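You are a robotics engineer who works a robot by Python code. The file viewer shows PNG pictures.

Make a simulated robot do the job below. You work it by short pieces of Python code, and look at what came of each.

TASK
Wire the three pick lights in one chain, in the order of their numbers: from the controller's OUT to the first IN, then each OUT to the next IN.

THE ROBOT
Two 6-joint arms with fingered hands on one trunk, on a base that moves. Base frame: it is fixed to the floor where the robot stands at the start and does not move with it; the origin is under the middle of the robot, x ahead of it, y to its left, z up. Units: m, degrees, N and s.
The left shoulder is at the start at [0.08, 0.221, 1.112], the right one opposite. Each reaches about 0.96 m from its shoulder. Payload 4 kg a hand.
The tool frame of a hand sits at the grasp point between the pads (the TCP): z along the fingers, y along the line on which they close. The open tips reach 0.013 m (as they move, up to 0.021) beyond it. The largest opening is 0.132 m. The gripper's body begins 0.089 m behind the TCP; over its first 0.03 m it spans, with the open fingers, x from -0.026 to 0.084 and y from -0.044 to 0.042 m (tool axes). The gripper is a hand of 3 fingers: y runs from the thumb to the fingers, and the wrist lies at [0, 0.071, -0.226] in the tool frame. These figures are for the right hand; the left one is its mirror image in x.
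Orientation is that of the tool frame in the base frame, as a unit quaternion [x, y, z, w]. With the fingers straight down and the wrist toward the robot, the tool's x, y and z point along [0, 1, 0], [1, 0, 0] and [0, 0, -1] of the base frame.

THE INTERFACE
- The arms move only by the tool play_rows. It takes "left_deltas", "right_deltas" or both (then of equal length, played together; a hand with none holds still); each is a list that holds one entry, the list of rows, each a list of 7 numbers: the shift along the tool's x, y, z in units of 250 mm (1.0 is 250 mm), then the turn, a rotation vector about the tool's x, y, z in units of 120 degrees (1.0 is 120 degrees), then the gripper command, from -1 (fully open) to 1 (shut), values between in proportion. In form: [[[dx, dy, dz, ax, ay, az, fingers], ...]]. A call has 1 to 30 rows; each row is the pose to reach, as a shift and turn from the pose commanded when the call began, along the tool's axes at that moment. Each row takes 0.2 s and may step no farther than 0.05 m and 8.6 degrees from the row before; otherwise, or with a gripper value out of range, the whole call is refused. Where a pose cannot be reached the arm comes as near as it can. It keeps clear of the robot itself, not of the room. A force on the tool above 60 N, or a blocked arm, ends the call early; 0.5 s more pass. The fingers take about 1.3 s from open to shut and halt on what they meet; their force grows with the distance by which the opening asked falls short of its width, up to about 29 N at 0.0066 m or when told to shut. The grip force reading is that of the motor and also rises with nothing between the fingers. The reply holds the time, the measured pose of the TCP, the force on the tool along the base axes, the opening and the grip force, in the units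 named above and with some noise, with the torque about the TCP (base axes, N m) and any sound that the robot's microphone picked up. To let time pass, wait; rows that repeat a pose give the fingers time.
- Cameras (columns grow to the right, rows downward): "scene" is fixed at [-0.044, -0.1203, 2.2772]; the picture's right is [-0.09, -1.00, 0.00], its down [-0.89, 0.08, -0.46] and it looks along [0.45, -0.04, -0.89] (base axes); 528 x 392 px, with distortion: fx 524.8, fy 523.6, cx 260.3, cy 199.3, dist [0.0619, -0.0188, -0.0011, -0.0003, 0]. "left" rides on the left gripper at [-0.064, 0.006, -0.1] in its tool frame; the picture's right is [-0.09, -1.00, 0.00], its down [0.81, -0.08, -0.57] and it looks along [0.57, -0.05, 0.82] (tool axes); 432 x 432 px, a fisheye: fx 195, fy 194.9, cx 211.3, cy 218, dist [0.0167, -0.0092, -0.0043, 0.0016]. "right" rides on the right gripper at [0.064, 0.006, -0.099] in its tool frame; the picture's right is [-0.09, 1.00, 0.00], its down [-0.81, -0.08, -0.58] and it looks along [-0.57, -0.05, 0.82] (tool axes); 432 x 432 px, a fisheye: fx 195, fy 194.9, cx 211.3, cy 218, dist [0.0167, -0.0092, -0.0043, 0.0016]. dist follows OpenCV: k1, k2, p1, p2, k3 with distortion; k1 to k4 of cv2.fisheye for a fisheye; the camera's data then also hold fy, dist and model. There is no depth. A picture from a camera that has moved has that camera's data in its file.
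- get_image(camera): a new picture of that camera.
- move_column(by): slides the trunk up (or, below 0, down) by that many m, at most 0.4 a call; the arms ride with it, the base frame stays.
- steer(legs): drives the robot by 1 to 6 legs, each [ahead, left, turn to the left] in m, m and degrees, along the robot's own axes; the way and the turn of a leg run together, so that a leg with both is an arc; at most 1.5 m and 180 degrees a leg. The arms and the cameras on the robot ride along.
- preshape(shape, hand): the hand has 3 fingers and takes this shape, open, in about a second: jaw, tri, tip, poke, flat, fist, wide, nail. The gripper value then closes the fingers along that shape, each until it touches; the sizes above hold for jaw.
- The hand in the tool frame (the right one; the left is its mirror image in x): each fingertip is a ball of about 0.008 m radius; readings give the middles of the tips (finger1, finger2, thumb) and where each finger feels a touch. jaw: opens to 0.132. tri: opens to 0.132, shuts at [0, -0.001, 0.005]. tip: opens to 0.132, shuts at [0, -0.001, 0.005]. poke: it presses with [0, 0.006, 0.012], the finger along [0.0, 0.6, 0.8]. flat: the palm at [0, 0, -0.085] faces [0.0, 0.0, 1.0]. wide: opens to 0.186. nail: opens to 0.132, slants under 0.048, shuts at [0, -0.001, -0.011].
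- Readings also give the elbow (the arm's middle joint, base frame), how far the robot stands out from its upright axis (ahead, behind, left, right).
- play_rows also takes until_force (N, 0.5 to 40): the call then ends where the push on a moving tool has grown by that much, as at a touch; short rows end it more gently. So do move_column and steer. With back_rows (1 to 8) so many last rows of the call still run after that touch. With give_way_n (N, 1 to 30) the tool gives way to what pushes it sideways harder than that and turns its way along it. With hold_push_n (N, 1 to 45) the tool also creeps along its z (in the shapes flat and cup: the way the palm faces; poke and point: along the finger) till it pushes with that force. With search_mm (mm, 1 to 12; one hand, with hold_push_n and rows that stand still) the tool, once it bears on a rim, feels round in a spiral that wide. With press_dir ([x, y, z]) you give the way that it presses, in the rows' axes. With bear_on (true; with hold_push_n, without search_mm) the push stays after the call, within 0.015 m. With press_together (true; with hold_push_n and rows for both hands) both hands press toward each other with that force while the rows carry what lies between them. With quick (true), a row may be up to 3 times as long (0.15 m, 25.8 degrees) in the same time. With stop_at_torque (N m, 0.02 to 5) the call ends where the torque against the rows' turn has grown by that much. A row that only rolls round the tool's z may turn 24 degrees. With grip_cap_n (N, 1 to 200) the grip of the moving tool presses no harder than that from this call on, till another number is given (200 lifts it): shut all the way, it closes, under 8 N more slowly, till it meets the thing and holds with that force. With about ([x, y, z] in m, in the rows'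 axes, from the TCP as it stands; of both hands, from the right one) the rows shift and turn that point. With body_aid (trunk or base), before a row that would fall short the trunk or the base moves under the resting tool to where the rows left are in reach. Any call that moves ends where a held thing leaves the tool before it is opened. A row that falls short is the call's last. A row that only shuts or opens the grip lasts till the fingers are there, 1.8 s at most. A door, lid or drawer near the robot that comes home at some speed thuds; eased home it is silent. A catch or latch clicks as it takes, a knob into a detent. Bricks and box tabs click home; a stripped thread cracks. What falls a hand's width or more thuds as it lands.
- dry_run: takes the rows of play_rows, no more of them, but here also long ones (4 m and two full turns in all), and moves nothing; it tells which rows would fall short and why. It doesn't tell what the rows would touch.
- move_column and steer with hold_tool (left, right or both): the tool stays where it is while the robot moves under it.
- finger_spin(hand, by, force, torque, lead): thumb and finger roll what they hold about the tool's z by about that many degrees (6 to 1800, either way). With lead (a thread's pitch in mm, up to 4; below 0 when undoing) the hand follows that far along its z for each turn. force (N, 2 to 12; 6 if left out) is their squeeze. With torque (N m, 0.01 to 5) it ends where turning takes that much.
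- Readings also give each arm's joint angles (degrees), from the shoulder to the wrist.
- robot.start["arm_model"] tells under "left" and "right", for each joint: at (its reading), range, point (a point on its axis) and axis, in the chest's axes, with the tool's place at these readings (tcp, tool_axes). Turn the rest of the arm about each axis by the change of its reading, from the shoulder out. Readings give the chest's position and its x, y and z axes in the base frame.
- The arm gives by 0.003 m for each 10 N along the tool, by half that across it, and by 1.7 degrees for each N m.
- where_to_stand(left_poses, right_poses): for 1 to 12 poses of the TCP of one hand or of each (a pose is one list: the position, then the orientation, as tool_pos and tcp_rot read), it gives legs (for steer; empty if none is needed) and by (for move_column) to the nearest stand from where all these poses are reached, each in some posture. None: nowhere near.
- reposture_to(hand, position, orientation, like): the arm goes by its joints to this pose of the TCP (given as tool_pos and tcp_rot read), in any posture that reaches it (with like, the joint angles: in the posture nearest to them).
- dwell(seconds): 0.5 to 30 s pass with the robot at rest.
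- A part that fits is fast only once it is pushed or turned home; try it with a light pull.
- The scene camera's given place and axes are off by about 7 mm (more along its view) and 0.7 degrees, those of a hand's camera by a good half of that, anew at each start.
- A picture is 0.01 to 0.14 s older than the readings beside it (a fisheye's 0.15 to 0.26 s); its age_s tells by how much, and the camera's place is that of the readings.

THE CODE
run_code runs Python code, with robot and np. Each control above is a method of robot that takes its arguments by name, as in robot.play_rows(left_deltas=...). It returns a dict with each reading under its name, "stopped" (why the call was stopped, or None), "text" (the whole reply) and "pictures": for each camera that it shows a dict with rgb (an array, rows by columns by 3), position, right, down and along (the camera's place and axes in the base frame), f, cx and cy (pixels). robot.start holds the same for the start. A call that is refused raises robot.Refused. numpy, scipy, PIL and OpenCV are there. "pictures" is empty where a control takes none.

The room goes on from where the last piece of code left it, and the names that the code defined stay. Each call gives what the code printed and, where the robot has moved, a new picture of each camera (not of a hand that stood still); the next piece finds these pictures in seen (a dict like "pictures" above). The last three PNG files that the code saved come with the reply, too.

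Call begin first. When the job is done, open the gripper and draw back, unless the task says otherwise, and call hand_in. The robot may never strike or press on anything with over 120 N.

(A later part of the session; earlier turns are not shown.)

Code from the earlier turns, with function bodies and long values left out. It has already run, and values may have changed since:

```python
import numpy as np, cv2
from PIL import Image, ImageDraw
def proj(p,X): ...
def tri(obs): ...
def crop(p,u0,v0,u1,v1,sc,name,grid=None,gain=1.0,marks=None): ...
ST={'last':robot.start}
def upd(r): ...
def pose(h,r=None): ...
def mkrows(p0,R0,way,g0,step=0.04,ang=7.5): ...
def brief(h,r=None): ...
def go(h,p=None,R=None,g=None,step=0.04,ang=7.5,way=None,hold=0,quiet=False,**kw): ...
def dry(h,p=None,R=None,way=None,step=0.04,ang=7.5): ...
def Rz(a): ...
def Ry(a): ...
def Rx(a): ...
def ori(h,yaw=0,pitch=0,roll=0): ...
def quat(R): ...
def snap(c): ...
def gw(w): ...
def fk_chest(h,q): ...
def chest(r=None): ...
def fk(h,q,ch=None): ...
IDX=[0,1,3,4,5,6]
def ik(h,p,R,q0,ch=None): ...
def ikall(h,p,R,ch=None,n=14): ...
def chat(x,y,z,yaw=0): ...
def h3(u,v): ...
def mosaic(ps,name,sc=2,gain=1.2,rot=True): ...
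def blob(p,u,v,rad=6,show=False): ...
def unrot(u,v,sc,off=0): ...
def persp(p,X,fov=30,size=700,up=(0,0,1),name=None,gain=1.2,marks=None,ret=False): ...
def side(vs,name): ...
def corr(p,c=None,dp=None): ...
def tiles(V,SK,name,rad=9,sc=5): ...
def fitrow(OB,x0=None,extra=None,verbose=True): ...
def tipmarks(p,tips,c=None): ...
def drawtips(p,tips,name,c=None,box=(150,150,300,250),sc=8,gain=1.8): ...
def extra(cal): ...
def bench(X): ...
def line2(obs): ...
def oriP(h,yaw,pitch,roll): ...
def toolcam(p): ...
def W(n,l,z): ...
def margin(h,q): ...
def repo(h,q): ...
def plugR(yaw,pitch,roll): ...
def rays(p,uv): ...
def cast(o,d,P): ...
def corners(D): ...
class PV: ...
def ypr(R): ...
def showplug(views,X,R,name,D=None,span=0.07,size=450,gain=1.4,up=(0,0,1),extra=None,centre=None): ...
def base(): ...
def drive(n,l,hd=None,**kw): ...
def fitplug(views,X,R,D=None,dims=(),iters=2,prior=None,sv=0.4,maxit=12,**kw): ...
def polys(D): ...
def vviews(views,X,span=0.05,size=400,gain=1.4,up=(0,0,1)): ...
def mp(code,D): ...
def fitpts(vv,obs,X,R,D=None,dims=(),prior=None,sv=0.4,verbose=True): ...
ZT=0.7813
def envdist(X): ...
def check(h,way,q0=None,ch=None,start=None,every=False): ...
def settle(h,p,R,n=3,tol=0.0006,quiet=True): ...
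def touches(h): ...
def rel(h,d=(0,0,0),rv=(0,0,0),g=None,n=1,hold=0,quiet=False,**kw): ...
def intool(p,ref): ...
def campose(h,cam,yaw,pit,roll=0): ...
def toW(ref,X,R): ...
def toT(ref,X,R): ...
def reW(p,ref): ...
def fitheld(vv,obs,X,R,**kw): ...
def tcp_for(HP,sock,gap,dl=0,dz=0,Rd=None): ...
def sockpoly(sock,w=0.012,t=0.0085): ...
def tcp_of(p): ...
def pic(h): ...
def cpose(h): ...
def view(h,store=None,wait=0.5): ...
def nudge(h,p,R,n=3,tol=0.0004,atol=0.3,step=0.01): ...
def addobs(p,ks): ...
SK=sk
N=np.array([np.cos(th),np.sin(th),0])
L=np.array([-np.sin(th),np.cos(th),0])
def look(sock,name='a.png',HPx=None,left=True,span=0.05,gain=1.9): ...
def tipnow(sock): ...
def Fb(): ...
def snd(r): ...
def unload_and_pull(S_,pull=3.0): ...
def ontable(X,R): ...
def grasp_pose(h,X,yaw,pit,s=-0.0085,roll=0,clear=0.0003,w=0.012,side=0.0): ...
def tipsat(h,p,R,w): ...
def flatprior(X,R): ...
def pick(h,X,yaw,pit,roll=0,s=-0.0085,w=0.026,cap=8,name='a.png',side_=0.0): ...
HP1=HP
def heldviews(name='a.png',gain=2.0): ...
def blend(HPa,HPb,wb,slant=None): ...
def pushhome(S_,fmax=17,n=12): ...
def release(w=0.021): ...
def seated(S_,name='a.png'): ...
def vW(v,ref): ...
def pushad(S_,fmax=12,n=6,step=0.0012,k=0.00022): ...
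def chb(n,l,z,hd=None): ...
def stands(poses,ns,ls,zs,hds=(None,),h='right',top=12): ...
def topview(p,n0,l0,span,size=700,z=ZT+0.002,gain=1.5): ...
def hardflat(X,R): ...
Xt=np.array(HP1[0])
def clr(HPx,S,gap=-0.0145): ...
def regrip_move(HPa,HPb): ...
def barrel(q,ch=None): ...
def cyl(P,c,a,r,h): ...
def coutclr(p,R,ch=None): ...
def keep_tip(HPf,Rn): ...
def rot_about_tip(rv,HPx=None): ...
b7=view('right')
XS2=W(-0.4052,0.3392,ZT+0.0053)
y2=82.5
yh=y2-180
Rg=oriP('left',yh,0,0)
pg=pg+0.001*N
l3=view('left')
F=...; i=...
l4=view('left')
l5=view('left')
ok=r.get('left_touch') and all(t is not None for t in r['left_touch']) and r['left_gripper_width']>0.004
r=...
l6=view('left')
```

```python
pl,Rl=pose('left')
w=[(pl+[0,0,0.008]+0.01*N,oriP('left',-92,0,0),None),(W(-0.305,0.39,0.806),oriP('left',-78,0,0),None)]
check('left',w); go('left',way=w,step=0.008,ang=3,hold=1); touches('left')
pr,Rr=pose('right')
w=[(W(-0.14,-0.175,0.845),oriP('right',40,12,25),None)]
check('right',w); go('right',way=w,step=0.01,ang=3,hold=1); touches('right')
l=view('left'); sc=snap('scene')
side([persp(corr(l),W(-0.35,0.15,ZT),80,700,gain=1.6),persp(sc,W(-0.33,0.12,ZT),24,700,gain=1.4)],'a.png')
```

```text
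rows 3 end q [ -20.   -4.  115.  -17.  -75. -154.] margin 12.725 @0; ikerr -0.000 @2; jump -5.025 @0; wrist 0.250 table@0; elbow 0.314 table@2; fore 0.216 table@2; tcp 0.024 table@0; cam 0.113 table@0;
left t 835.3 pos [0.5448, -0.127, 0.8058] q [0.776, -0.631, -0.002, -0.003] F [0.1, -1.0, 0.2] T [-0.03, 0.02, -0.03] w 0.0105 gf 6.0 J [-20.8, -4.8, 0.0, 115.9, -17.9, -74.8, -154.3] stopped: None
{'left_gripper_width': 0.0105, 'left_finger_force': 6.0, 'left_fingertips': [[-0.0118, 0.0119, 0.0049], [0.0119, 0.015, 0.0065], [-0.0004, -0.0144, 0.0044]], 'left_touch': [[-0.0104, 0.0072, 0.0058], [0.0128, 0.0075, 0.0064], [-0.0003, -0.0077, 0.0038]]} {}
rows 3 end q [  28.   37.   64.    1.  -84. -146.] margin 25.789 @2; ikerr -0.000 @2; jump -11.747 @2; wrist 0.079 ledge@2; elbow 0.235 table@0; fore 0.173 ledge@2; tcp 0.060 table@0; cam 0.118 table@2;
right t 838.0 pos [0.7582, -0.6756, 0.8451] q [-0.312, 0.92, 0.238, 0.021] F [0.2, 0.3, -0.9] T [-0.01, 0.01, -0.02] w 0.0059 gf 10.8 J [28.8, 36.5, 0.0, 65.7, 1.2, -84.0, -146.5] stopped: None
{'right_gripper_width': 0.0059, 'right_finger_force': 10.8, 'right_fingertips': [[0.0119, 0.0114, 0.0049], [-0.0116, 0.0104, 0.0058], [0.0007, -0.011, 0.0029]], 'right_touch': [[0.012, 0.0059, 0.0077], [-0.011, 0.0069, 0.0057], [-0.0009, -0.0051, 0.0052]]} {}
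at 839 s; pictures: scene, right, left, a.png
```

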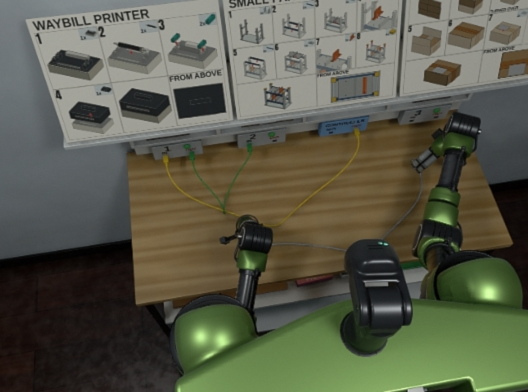

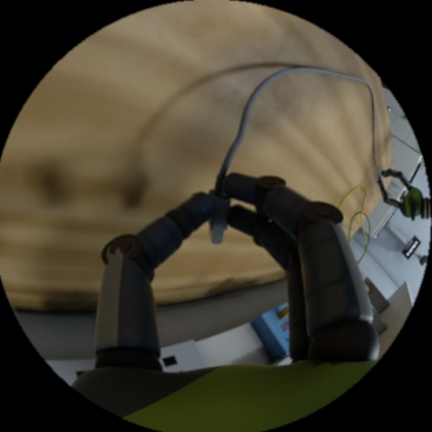

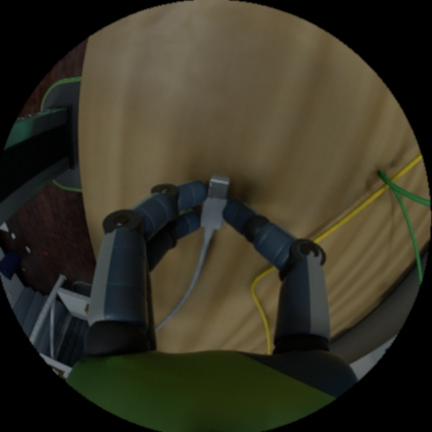

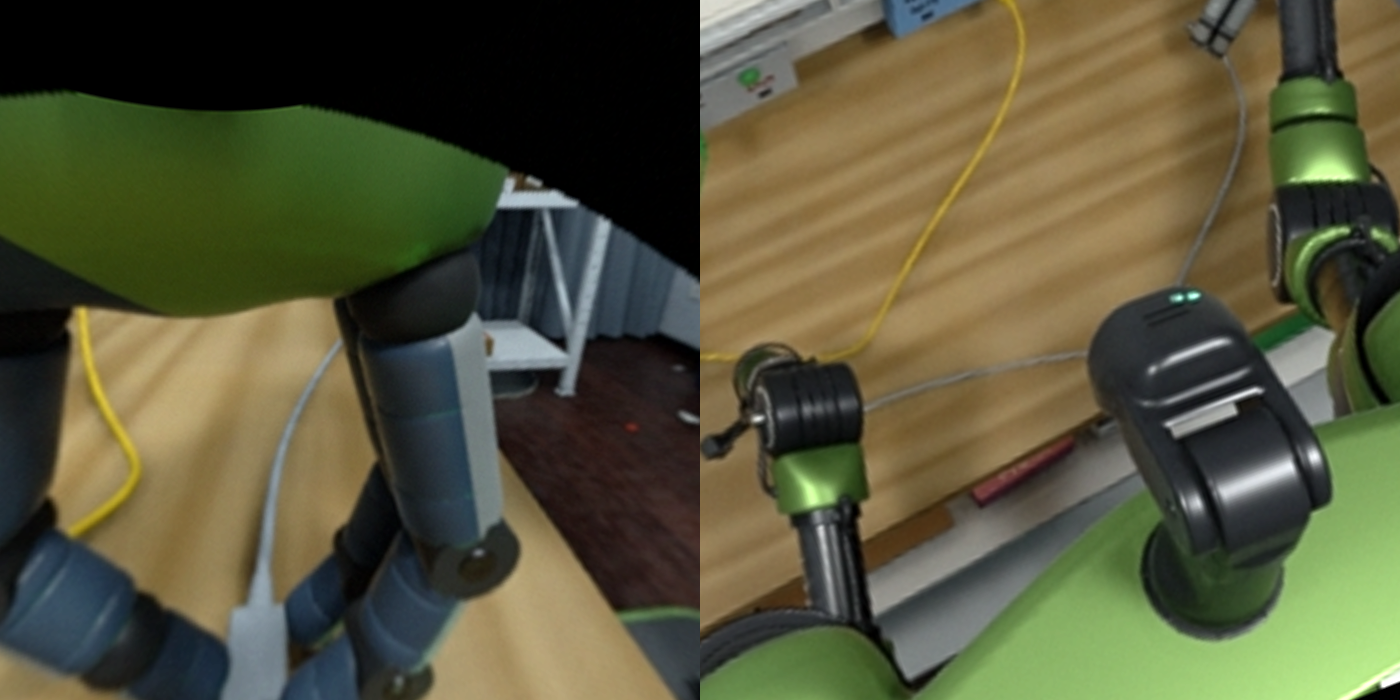

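```python
r=rel('left',[0,0,-0.008],n=4,hold=1,quiet=True)
for i in range(8):
    r=rel('left',[0,0,-0.0008],hold=2,quiet=True); F=r['left_wrist_force']
    if F[2]>1.8: break
print(i,F,r['left_tool_pos'])
rel('left',g=gw(0.028),hold=2,quiet=True); rel('left',[0,0,0.035],n=4,hold=1,quiet=True); l7=view('left')
b9=pic('right'); touches('right')
Image.fromarray(np.hstack([topview(corr(l7),-0.305,0.37,0.12,500,z=ZT+0.007,gain=1.6)]+[v['rgb'] for v in vviews([toolcam(b7),toolcam(b9)],Xt,0.06,500,2.2,up=(0,0,-1))])).save('a.png')
```

```text
3 [-0.6, -0.7, 2.4] [0.545, -0.1265, 0.7957]
{'right_gripper_width': 0.0059, 'right_finger_force': 11.3, 'right_fingertips': [[0.0119, 0.0114, 0.0049], [-0.0116, 0.0104, 0.0058], [0.0007, -0.011, 0.0029]], 'right_touch': [[0.012, 0.005, 0.0074], [-0.0113, 0.0059, 0.0045], [-0.0017, -0.0053, 0.0049]]} {}
at 847 s; pictures: scene, left, a.png
```

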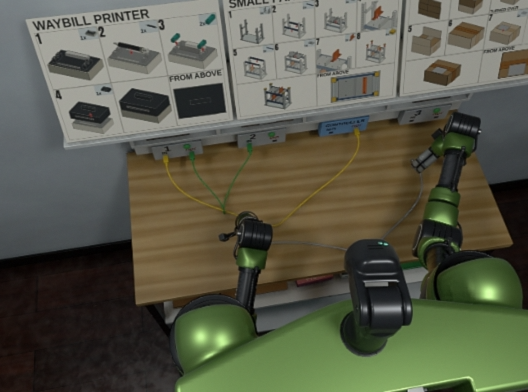

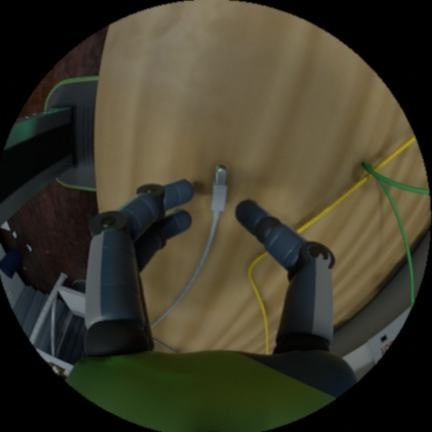

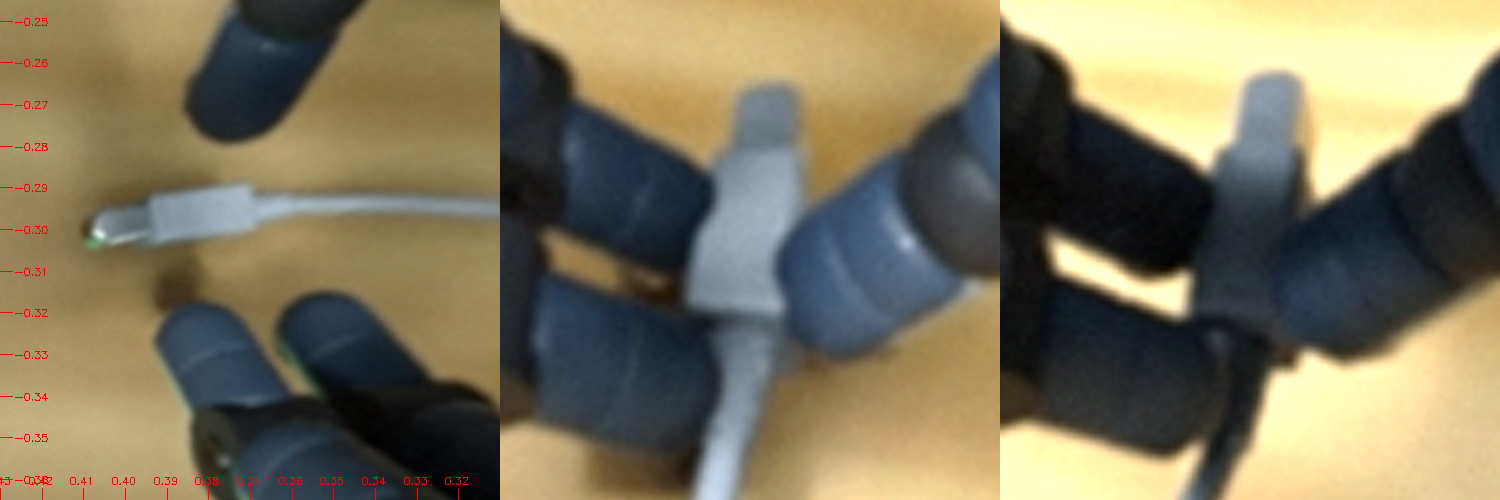

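```python
rel('right',g=1.0,hold=1,grip_cap_n=11,quiet=True)
w=[(W(-0.30,0.42,0.90),oriP('left',-70,20,0),gw(0.03)),(W(-0.24,0.45,1.0),oriP('left',-60,50,0),None)]
check('left',w); go('left',way=w,quiet=True)
drive(-0.765,-0.11,hd=base()[1],hold_tool='right'); brief('right'); print(bench(pose('left')[0]))
S_=SK['3in']
ps,Rs=tcp_for(HP1,S_,0.075)
w=[(W(-0.135,-0.18,0.855),oriP('right',45,15,52),None),(ps+[0,0,0.0],Rs,None)]
check('right',w); go('right',way=w,step=0.02,ang=6); touches('right')
r=upd(robot.move_column(by=float(1.255-chest()[0][2]),hold_tool='both')); print(r['stopped'],r['chest position'])
pr,_=pose('right'); pc=pr+0.009*N+0.009*L; hd=Rz(-60)@[1,0,0]
p1,R1=campose('left',pc-0.135*hd+[0,0,0.05],-60,50); p1=p1+0.03*L+[0,0,0.03]; print(bench(p1))
check('left',[(p1+0.05*L+[0,0,0.03],R1,None),(p1,R1,None)])
go('left',p1+0.05*L+[0,0,0.03],R1,quiet=True)
ref,vs,vv,Xw,Rw=heldviews(gain=1.9); touches('right')
```

```text
rows 8 end q [  14.    1.  130.   28.  -77. -142.] margin 15.962 @4; ikerr -0.000 @1; jump -6.797 @0; wrist 0.263 ledge@7; elbow 0.284 table@7; fore 0.246 table@0; tcp 0.072 table@0; cam 0.151 table@0;
base [-0.7642 -0.1041] 5.6 None [0.67, 0.29, 0.356, 0.304]
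right t 858.6 pos [0.7566, -0.6717, 0.8465] q [-0.31, 0.921, 0.236, 0.022] F [0.8, -0.1, 0.2] T [-0.01, 0.03, 0.01] w 0.0058 gf 7.6 J [-10.5, 24.9, 0.0, 85.0, -10.5, -94.8, -109.5] stopped: None
[-0.2327  0.071   0.9994]
rows 12 end q [ 11.  27.  57.  57. -87. -98.] margin 18.618 @3; ikerr -0.000 @3; jump -7.013 @0; wrist 0.073 ledge@0; elbow 0.231 table@0; fore 0.149 ledge@3; tcp 0.067 table@0; cam 0.072 table@11;
right t 862.4 pos [0.7893, -0.6881, 0.8911] q [-0.002, 0.664, 0.747, 0.04] F [-0.2, 1.1, 0.2] T [0.0, -0.03, 0.0] w 0.0046 gf 7.7 J [10.7, 27.3, 0.0, 57.6, 57.1, -86.7, -98.1] stopped: None
{'right_gripper_width': 0.0046, 'right_finger_force': 7.7, 'right_fingertips': [[0.0121, 0.0084, 0.0046], [-0.0116, 0.0104, 0.0058], [-0.0003, -0.01, 0.0029]], 'right_touch': [[0.0106, 0.0061, 0.0124], [-0.0097, 0.0056, 0.0042], [-0.0023, -0.0042, 0.0046]]} {}
None [0.1314, -0.6592, 1.2577]
[-0.1022 -0.1318  0.9558]
rows 8 end q [ -16.   21.  106.    2.  -67. -120.] margin 15.360 @0; ikerr -0.000 @0; jump -5.209 @0; wrist 0.125 ledge@5; elbow 0.172 table@5; fore 0.227 ledge@5; tcp 0.102 face@6; cam 0.136 face@6;
rows 5 end q [ -25.   32.   97.   -7.  -69. -114.] margin 38.426 @0; ikerr -0.000 @3; jump -5.897 @4; wrist 0.098 ledge@4; elbow 0.173 table@0; fore 0.196 ledge@4; tcp 0.077 face@4; cam 0.111 face@4;
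{'right_gripper_width': 0.005, 'right_finger_force': 8.0, 'right_fingertips': [[0.0121, 0.0084, 0.0046], [-0.0116, 0.0104, 0.0058], [-0.0003, -0.01, 0.0029]], 'right_touch': [[0.0098, 0.0071, 0.0119], [-0.0095, 0.006, 0.0054], [-0.0012, -0.0043, 0.005]]} {}
at 870 s; pictures: scene, right, left, a.png
```

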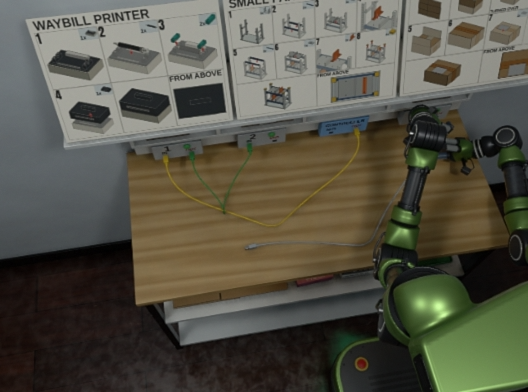

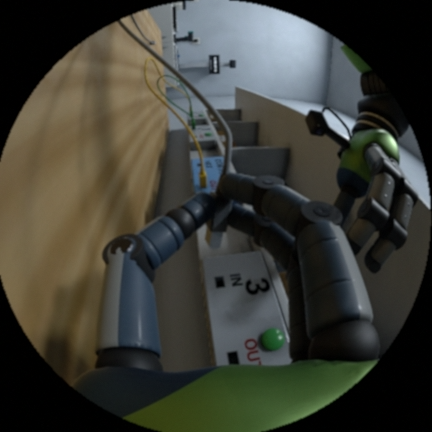

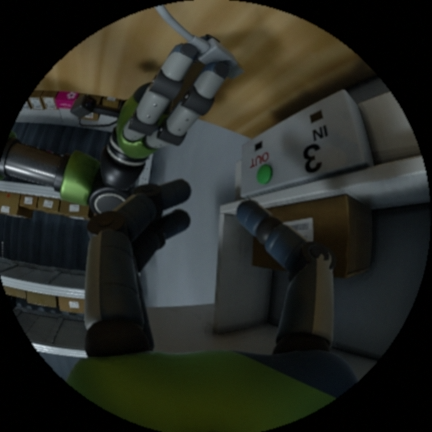

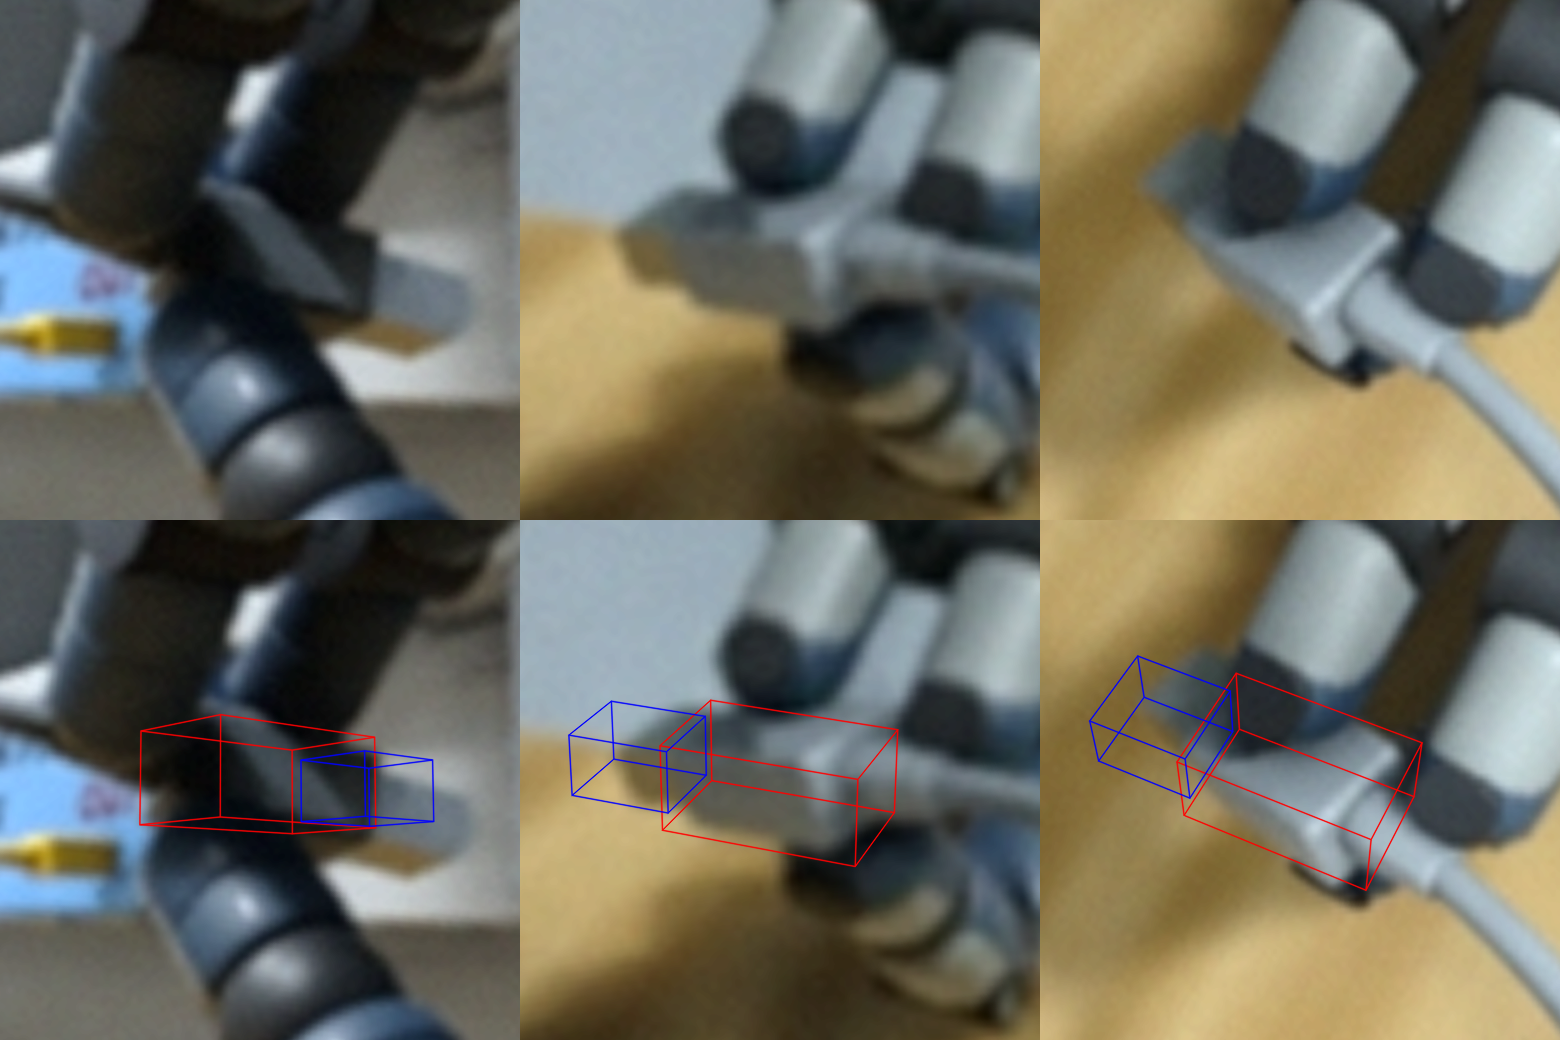

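```python
pl,Rl=pose('left')
wl=[(pl-0.07*N+0.08*L,Rl,None),(W(-0.23,0.08,1.0),oriP('left',-60,50,0),None)]
check('left',wl); go('left',way=wl,quiet=True)
r=upd(robot.move_column(by=0.065,hold_tool='both')); print(r['stopped'],r['chest position'])
w=[(W(-0.15,-0.18,0.84),oriP('right',40,10,52),None),(W(-0.16,-0.17,0.815),oriP('right',20,-4,5),None)]
check('right',w+[(W(-0.16,-0.17,0.797),oriP('right',20,-4,0),None)])
r=go('right',way=w,step=0.02,ang=6); touches('right'); b=view('right')
side(vviews([toolcam(b)],Xt,0.08,600,2.0,up=(0,0,-1)),'a.png')
```

```text
rows 9 end q [  15.    9.  134.   28.  -88. -137.] margin 12.964 @8; ikerr -0.000 @7; jump -6.642 @8; wrist 0.121 ledge@0; elbow 0.175 table@1; fore 0.217 ledge@0; tcp 0.101 face@0; cam 0.133 ledge@0;
None [0.1324, -0.6594, 1.3202]
rows 16 end q [ -23.   30.   67.  -40. -104.  -91.] margin 8.904 @14; ikerr -0.000 @15; jump -7.302 @11; wrist 0.083 ledge@11; elbow 0.235 table@0; fore 0.163 ledge@7; tcp 0.016 table@15; cam 0.074 table@0;
right t 878.4 pos [0.7376, -0.6722, 0.8154] q [-0.174, 0.983, 0.038, -0.041] F [0.0, 0.2, 0.0] T [0.02, 0.0, 0.0] w 0.005 gf 8.1 J [-20.9, 29.6, 0.0, 72.4, -35.9, -106.6, -93.9] stopped: None
{'right_gripper_width': 0.005, 'right_finger_force': 8.1, 'right_fingertips': [[0.0121, 0.0084, 0.0046], [-0.0116, 0.0104, 0.0058], [-0.0003, -0.01, 0.0029]], 'right_touch': [[0.0086, 0.0078, 0.0135], [-0.0092, 0.0056, 0.0051], [-0.0019, -0.004, 0.0051]]} {}
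at 879 s; pictures: scene, right, left, a.png
```

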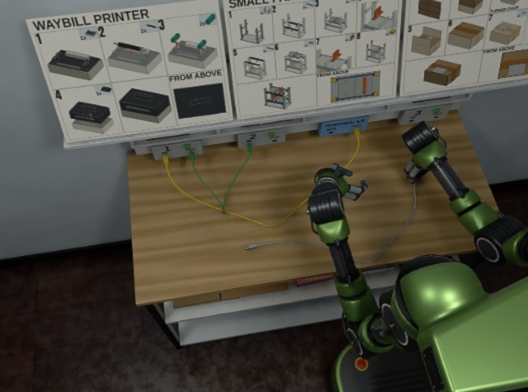

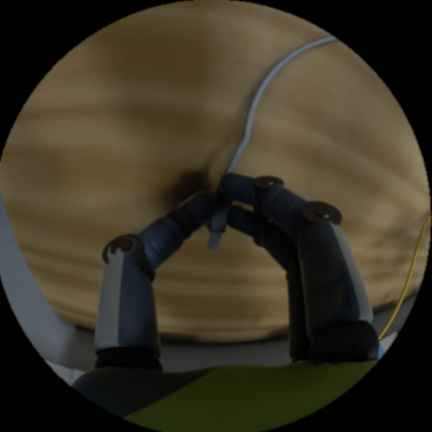

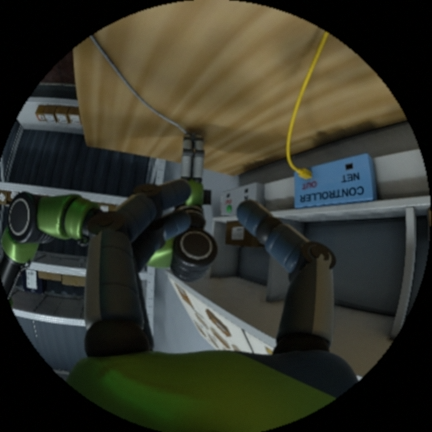

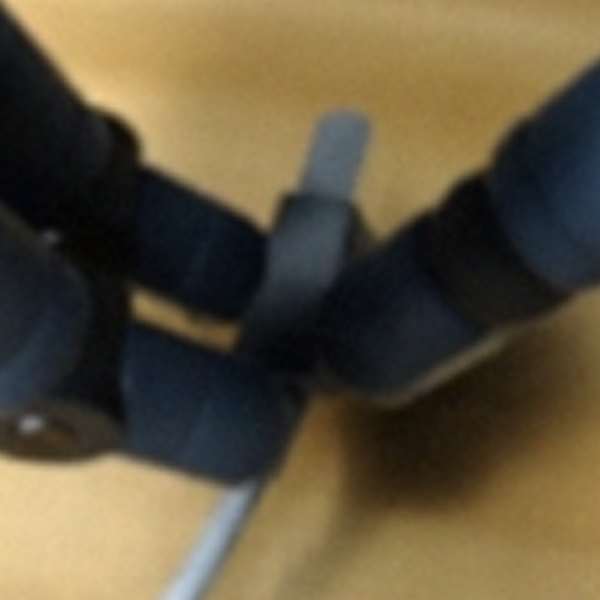

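```python
p0,R0=pose('right')
go('right',p0+[0,0,-0.008],oriP('right',24,-4,8),step=0.004,ang=3,hold=1,quiet=True)
for i in range(14):
    r=rel('right',[0,0,-0.001],hold=2,quiet=True); F=r['right_wrist_force']
    if F[2]>2.0: break
print(i,F,r['right_tool_pos']); touches('right'); b1=view('right')
rel('right',g=gw(0.015),hold=2,quiet=True); touches('right'); b2=view('right')
side(vviews([toolcam(b1),toolcam(b2)],Xt,0.08,600,2.0,up=(0,0,-1)),'a.png')
```

```text
8 [-0.6, 0.1, 3.9] [0.7365, -0.6718, 0.7998]
{'right_gripper_width': 0.0063, 'right_finger_force': 10.9, 'right_fingertips': [[0.0121, 0.0084, 0.0046], [-0.0116, 0.0104, 0.0058], [-0.0003, -0.01, 0.0029]], 'right_touch': [[0.0082, 0.0076, 0.0128], [-0.0097, 0.0061, 0.0042], [-0.0027, -0.004, 0.0034]]} {}
{'right_gripper_width': 0.0127, 'right_finger_force': 0.0, 'right_fingertips': [[0.0121, 0.013, 0.0036], [-0.0115, 0.0144, 0.0063], [-0.0004, -0.0138, 0.0045]]} {}
at 890 s; pictures: scene, right, a.png
```

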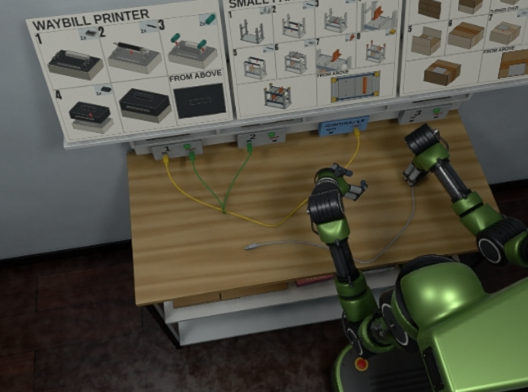

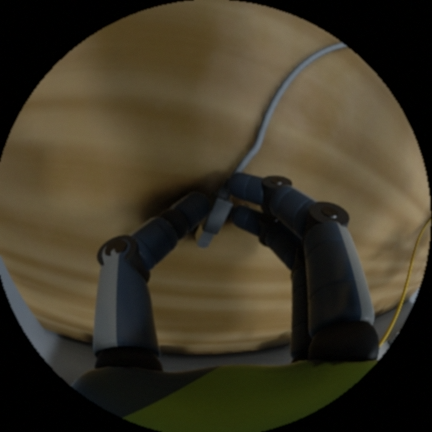

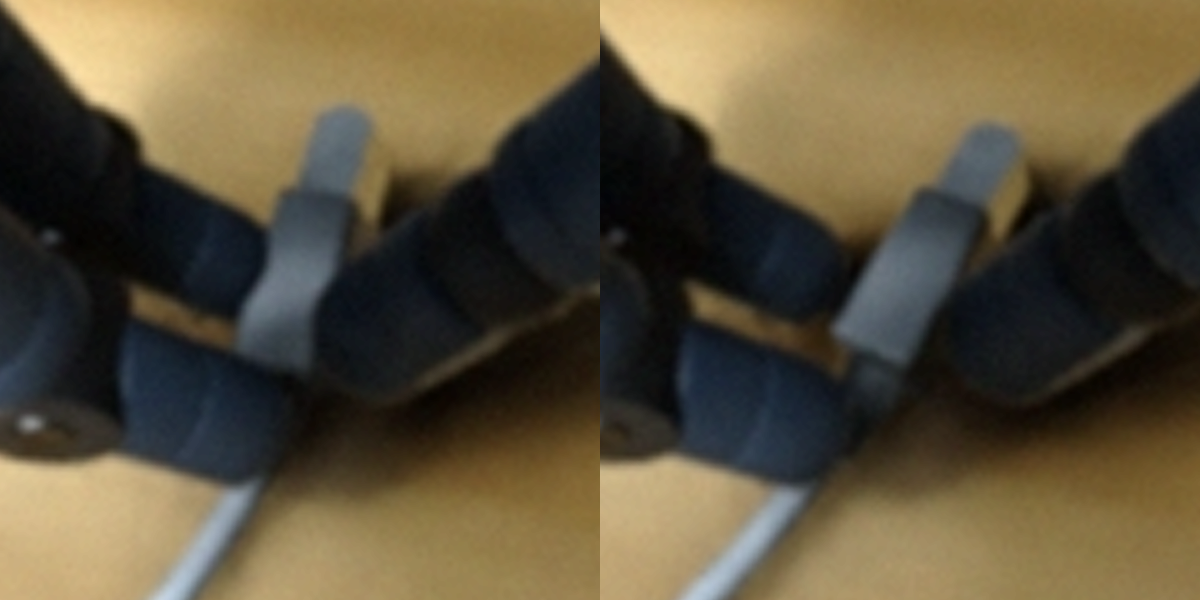

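```python
p0,R0=pose('right')
w=[(p0+[0,0,0.0005],oriP('right',5,2,2),gw(0.02))]
check('right',w); go('right',way=w,ang=3,hold=1,quiet=True); b1=view('right')
rel('right',g=gw(0.034),hold=2,quiet=True); rel('right',[0,0,0.02],n=3,hold=1); b2=view('right')
Image.fromarray(np.hstack([topview(corr(v),-0.16,-0.17,0.10,600,z=ZT+0.007,gain=2.2) for v in (b1,b2)])).save('a.png')
```

```text
rows 3 end q [ -22.   29.   70.  -38. -110.  -76.] margin 5.264 @2; ikerr -0.000 @2; jump -6.858 @0; wrist 0.119 ledge@0; elbow 0.237 table@1; fore 0.202 ledge@0; tcp 0.017 table@0; cam 0.102 table@2;
right t 894.8 pos [0.7364, -0.6726, 0.8184] q [-0.046, 0.999, 0.018, 0.015] F [-0.3, 0.8, -0.3] T [0.0, 0.0, -0.01] w 0.0349 gf 0.2 J [-22.2, 28.8, 0.0, 73.7, -38.7, -112.2, -78.7] stopped: None
at 895 s; pictures: scene, right, a.png
```

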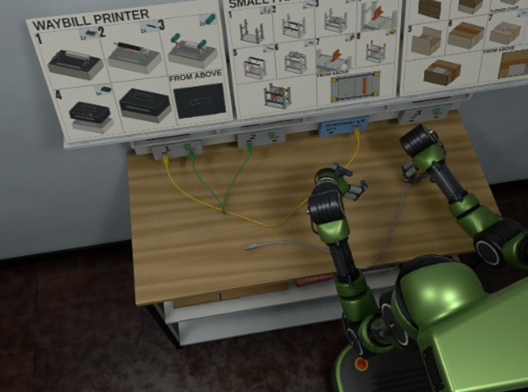

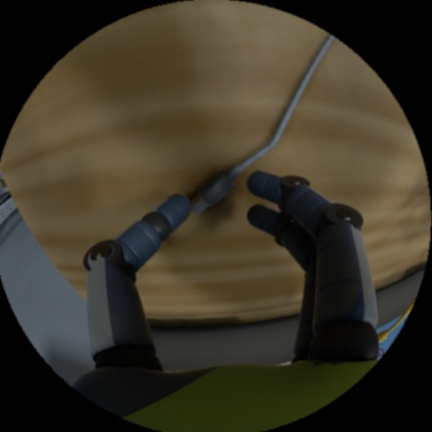

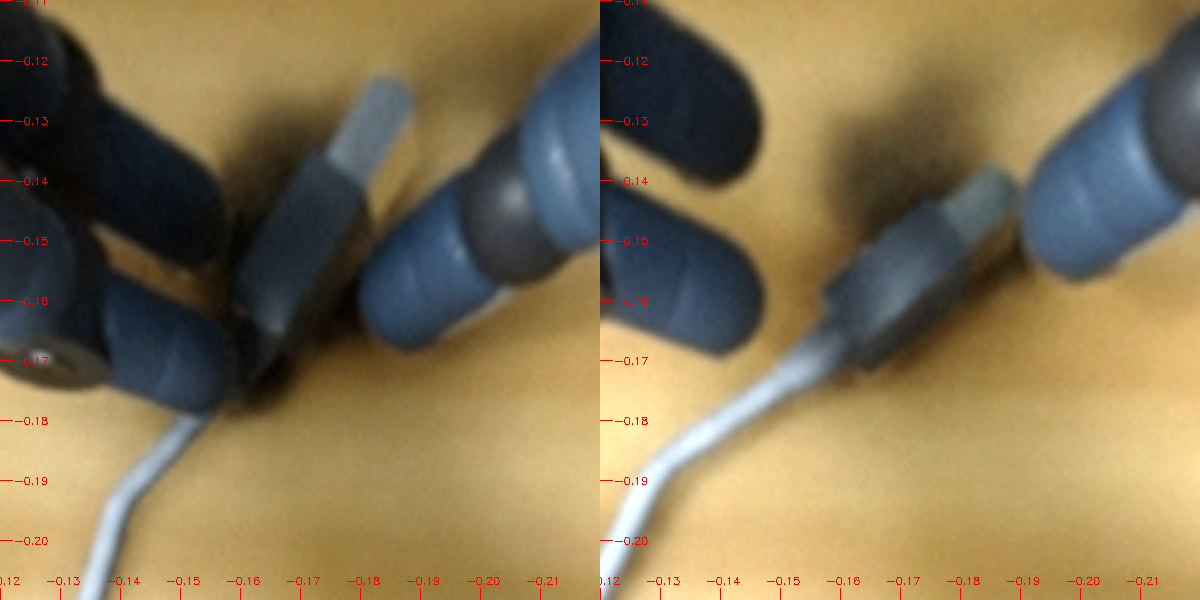

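```python
XS1=W(-0.160,-0.168,ZT+0.00715); yaw=-44
pg,Rg=grasp_pose('right',XS1,yaw,6.5,s=-0.003)
c0_,C0=chest()
for z in (1.42,1.44,1.46,1.48):
    ch=(np.array([c0_[0],c0_[1],z]),C0); o=[]
    for dz in (0,0.02):
        q,e=ik('right',pg+[0,0,dz],Rg,np.array([-20,35,0,50,-30,-100,-30.]),ch); o.append((np.round(q[IDX]).tolist(),round(e,3)))
    print(z,o,ik('left',*pose('left'),np.array(ST['last']['left_joint angles']),ch))
```

```text
1.42 [([-21.0, 51.0, 12.0, -17.0, -99.0, -14.0], 0.001), ([-21.0, 42.0, 32.0, -18.0, -111.0, -18.0], 0.0)] (array([  14.4957,   -5.4546,    0.    ,  118.4068,   31.9155,  -61.3144, -152.3761]), 5.513302665066491e-15)
1.44 [([-21.0, 49.0, 12.0, -17.0, -96.0, -13.0], 0.047), ([-21.0, 51.0, 12.0, -17.0, -99.0, -14.0], 0.001)] (array([  14.4975,   -6.2657,    0.    ,  115.7695,   32.9914,  -58.405 , -154.5169]), 5.498804997345514e-13)
1.46 [([-21.0, 47.0, 12.0, -17.0, -91.0, -13.0], 0.097), ([-21.0, 49.0, 12.0, -17.0, -96.0, -13.0], 0.047)] (array([  14.4993,   -6.8863,    0.    ,  112.9815,   34.2187,  -55.5664, -156.7678]), 9.886268061318318e-11)
1.48 [([-21.0, 46.0, 12.0, -17.0, -87.0, -12.0], 0.15), ([-21.0, 47.0, 12.0, -17.0, -91.0, -13.0], 0.097)] (array([  14.5011,   -7.3212,    0.    ,  110.0408,   35.6146,  -52.7989, -159.1517]), 8.493340227331019e-15)
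at 895 s; pictures: none, as the robot has not moved
```

```python
q0=[0,35,0,50,-30,-100,-30.]
o=stands([(pg,Rg,q0),(pg+[0,0,0.018],Rg,q0)],[-0.764,-0.755],[-0.03,0.05,0.13,0.2],[1.40,1.42,1.44,1.46],hds=(5.6,),top=10)
```

```text
19.0 (-0.764, 0.2, 1.46, 5.6) 0.305 [  9.  40.  25. -33. -90. -39.] [  9.  36.  36. -33. -96. -43.]
17.2 (-0.755, 0.2, 1.46, 5.6) 0.315 [  9.  36.  33. -33. -93. -41.] [  9.  33.  41. -33. -98. -44.]
14.4 (-0.764, 0.2, 1.44, 5.6) 0.325 [  9.  36.  37. -33. -97. -43.] [   9.   34.   44.  -34. -101.  -46.]
14.2 (-0.764, 0.13, 1.46, 5.6) 0.315 [  2.  37.  30. -30. -96. -35.] [   2.   34.   39.  -30. -101.  -38.]
13.1 (-0.755, 0.2, 1.44, 5.6) 0.329 [  9.  33.  42. -33. -98. -45.] [   9.   31.   48.  -34. -102.  -47.]
12.6 (-0.755, 0.13, 1.46, 5.6) 0.322 [  2.  34.  36. -30. -98. -36.] [   2.   32.   44.  -30. -102.  -39.]
11.5 (-0.764, 0.05, 1.46, 5.6) 0.307 [ -7.  39.  26. -26. -98. -28.] [  -7.   36.   37.  -26. -104.  -30.]
10.6 (-0.764, 0.2, 1.42, 5.6) 0.336 [   9.   33.   45.  -34. -101.  -46.] [   9.   32.   50.  -34. -104.  -49.]
10.2 (-0.755, -0.03, 1.46, 5.6) 0.281 [-15.  45.  15. -21. -95. -19.] [ -15.   38.   32.  -22. -105.  -22.]
9.8 (-0.764, 0.13, 1.44, 5.6) 0.331 [   2.   34.   40.  -30. -101.  -38.] [   2.   32.   46.  -31. -105.  -41.]
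at 895 s; pictures: none, as the robot has not moved
```

```python
rel('right',[0,0,0.01],g=gw(0.026),hold=1,quiet=True,rv=[0,0,8],n=2)
r=upd(robot.move_column(by=0.07,hold_tool='both')); print(r['stopped'],r['chest position'])
drive(-0.762,0.13,hd=base()[1],hold_tool='right')
r=upd(robot.move_column(by=float(1.455-chest()[0][2]),hold_tool='both')); print(r['stopped'],r['chest position']); brief('right')
check('right',[(pg+Rg@[0,0,-0.018],Rg,None),(pg,Rg,None)])
go('right',way=[(pg+[0,0,0.026],oriP('right',-20,5,0),None),(pg+Rg@[0,0,-0.018],Rg,None)],step=0.012,ang=6,hold=2)
b=view('right')
showplug([corr(b2),corr(b)],XS1,plugR(yaw,0,90),'a.png',span=0.07,size=560,gain=2.0)
```

```text
None [0.1313, -0.6587, 1.3919]
base [-0.7663  0.127 ] 5.8 None [0.636, 0.29, 0.363, 0.374]
None [0.1139, -0.4308, 1.4522]
right t 905.5 pos [0.7385, -0.6756, 0.8266] q [-0.116, 0.993, 0.018, 0.015] F [0.2, 0.1, -0.6] T [0.0, -0.05, 0.01] w 0.0257 gf 0.0 J [2.8, 19.9, 0.0, 66.8, -37.8, -79.7, -94.8] stopped: None
rows 9 end q [   1.   34.   38.  -30. -100.  -37.] margin 10.982 @7; ikerr -0.000 @7; jump -7.455 @8; wrist 0.099 ledge@5; elbow 0.326 ledge@8; fore 0.147 ledge@7; tcp 0.015 table@8; cam 0.094 table@8;
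right t 908.6 pos [0.7325, -0.6665, 0.8156] q [0.374, 0.926, -0.022, 0.051] F [0.2, 0.2, 0.0] T [-0.01, 0.0, 0.01] w 0.0257 gf 0.0 J [1.3, 31.0, 0.0, 46.7, -30.5, -104.8, -39.7] stopped: None
at 909 s; pictures: scene, right, left, a.png
```

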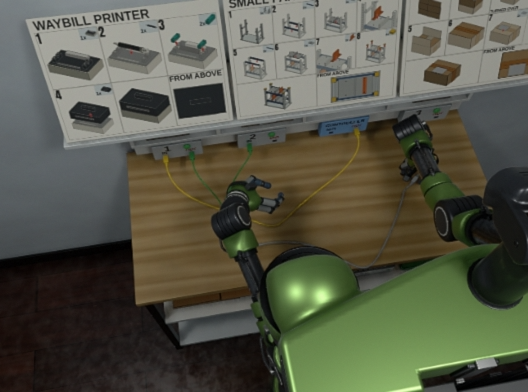

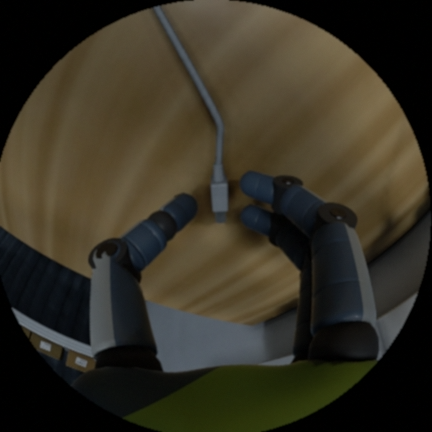

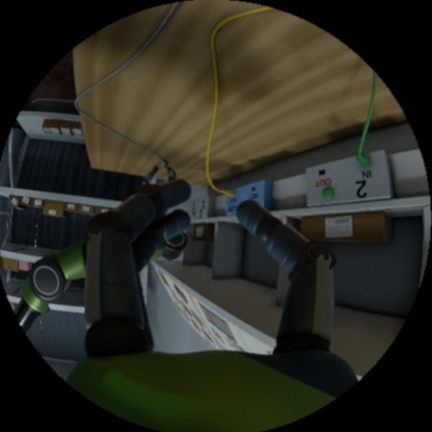

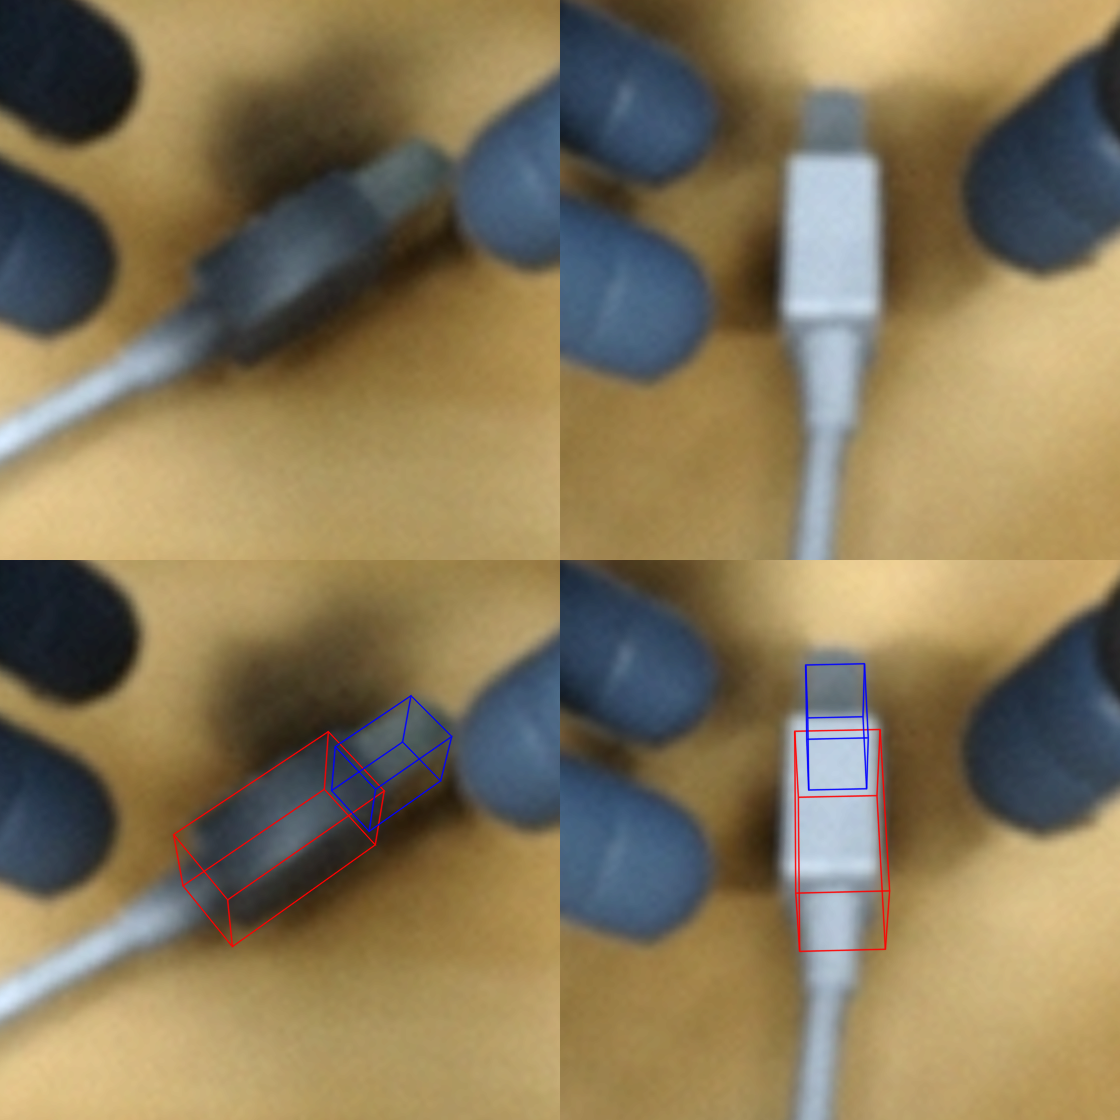

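```python
yaw=-46; ax=Rz(yaw)@[1,0,0]; lf=Rz(yaw)@[0,1,0]; XS1=XS1+0.002*ax+0.001*lf
def land(h,pg,Rg,w,F0=2.5):
    go(h,pg+Rg@[0,0,-0.016],Rg,gw(w),step=0.015,ang=5,hold=1,quiet=True)
    go(h,pg+Rg@[0,0,-0.004],Rg,step=0.006,hold=1,quiet=True)
    for i in range(14):
        r=rel(h,Rg@[0,0,0.0008],hold=1,quiet=True); F=r[h+'_wrist_force']
        if F[2]>F0 and r.get(h+'_touch'): break
    print('landed',i,F,r.get(h+'_touch'),r[h+'_tool_pos'],'planned',pg)
    return view(h)
pg,Rg=grasp_pose('right',XS1,yaw,6.5,s=-0.003)
b3=land('right',pg,Rg,0.023,2.2)
def planned(s,pit,zc):
    a=np.array([-np.cos(np.radians(pit)),0,np.sin(np.radians(pit))]); Rp=np.stack([a,np.cross([0,1,0],a),[0,1,0]],1)
    return np.array([s,0,zc]),Rp
HPp=planned(-0.003,6.5,0.0092)
showplug([toolcam(b3)],HPp[0],HPp[1],'a.png',span=0.06,size=560,gain=2.0,up=(0,0,-1))
```

```text
landed 6 [1.3, 0.2, 2.5] [[0.0158, 0.0179, 0.0139], None, None] [0.7376, -0.6679, 0.7954] planned [ 0.7371 -0.6685  0.7964]
at 915 s; pictures: scene, right, a.png
```

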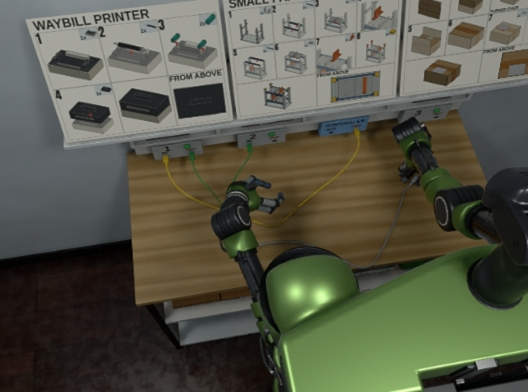

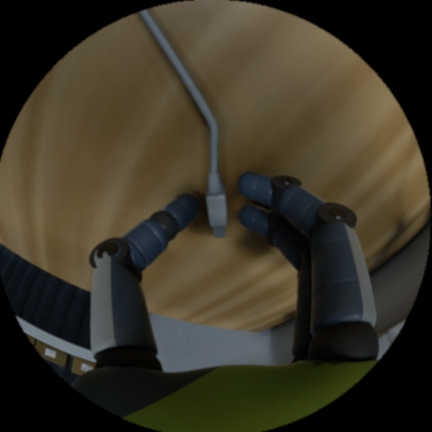

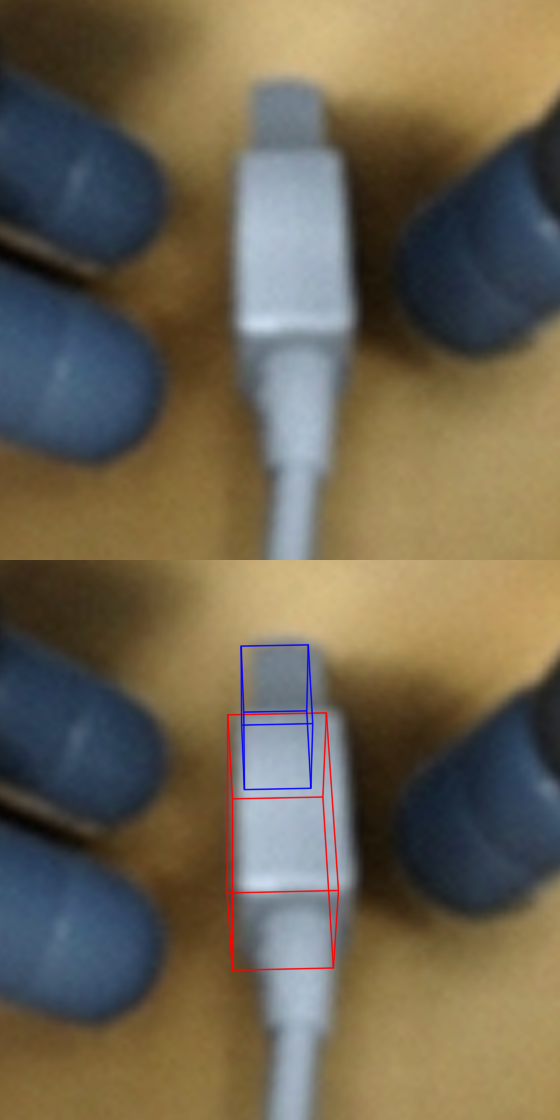

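```python
rel('right',-0.001*lf+[0,0,0.0004],hold=1,quiet=True)
r=rel('right',g=1.0,hold=3,grip_cap_n=8); touches('right'); b4=view('right')
rel('right',[0,0,0.010],n=5,hold=2,quiet=True); touches('right')
r=rel('right',g=1.0,hold=3,grip_cap_n=13); touches('right'); b5=view('right')
showplug([toolcam(b4),toolcam(b5)],HPp[0],HPp[1],'a.png',span=0.06,size=500,gain=2.0,up=(0,0,-1))
```

```text
right t 917.7 pos [0.7374, -0.6691, 0.7951] q [0.391, 0.919, -0.021, 0.05] F [0.7, 1.0, 4.1] T [0.07, -0.01, -0.03] w 0.0068 gf 8.4 J [1.8, 34.7, 0.0, 36.9, -28.8, -100.0, -35.2] stopped: None
{'right_gripper_width': 0.0068, 'right_finger_force': 8.4, 'right_fingertips': [[0.012, 0.0117, 0.0055], [-0.0122, 0.0108, 0.0048], [-0.0004, -0.0123, 0.0038]], 'right_touch': [[0.0126, 0.0102, 0.0097], [-0.0112, 0.0046, 0.0051], [-0.0014, -0.0056, 0.0039]]} {}
{'right_gripper_width': 0.0062, 'right_finger_force': 5.8, 'right_fingertips': [[0.012, 0.0117, 0.0055], [-0.0122, 0.0108, 0.0048], [-0.0004, -0.0123, 0.0038]], 'right_touch': [[0.0086, 0.0069, 0.0064], [-0.0107, 0.0049, 0.0047], [-0.0007, -0.0062, 0.0051]]} {}
right t 920.6 pos [0.7382, -0.6702, 0.806] q [0.39, 0.919, -0.023, 0.05] F [-0.2, 0.2, 0.7] T [-0.02, 0.04, -0.01] w 0.0072 gf 9.6 J [1.8, 33.5, 0.0, 40.8, -29.3, -102.4, -36.7] stopped: None
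{'right_gripper_width': 0.0072, 'right_finger_force': 9.6, 'right_fingertips': [[0.012, 0.0117, 0.0055], [-0.0122, 0.0108, 0.0048], [-0.0004, -0.0123, 0.0038]], 'right_touch': [[0.0109, 0.0058, 0.0059], [-0.0112, 0.0052, 0.0054], [-0.0006, -0.0055, 0.0046]]} {}
at 921 s; pictures: scene, right, a.png
```

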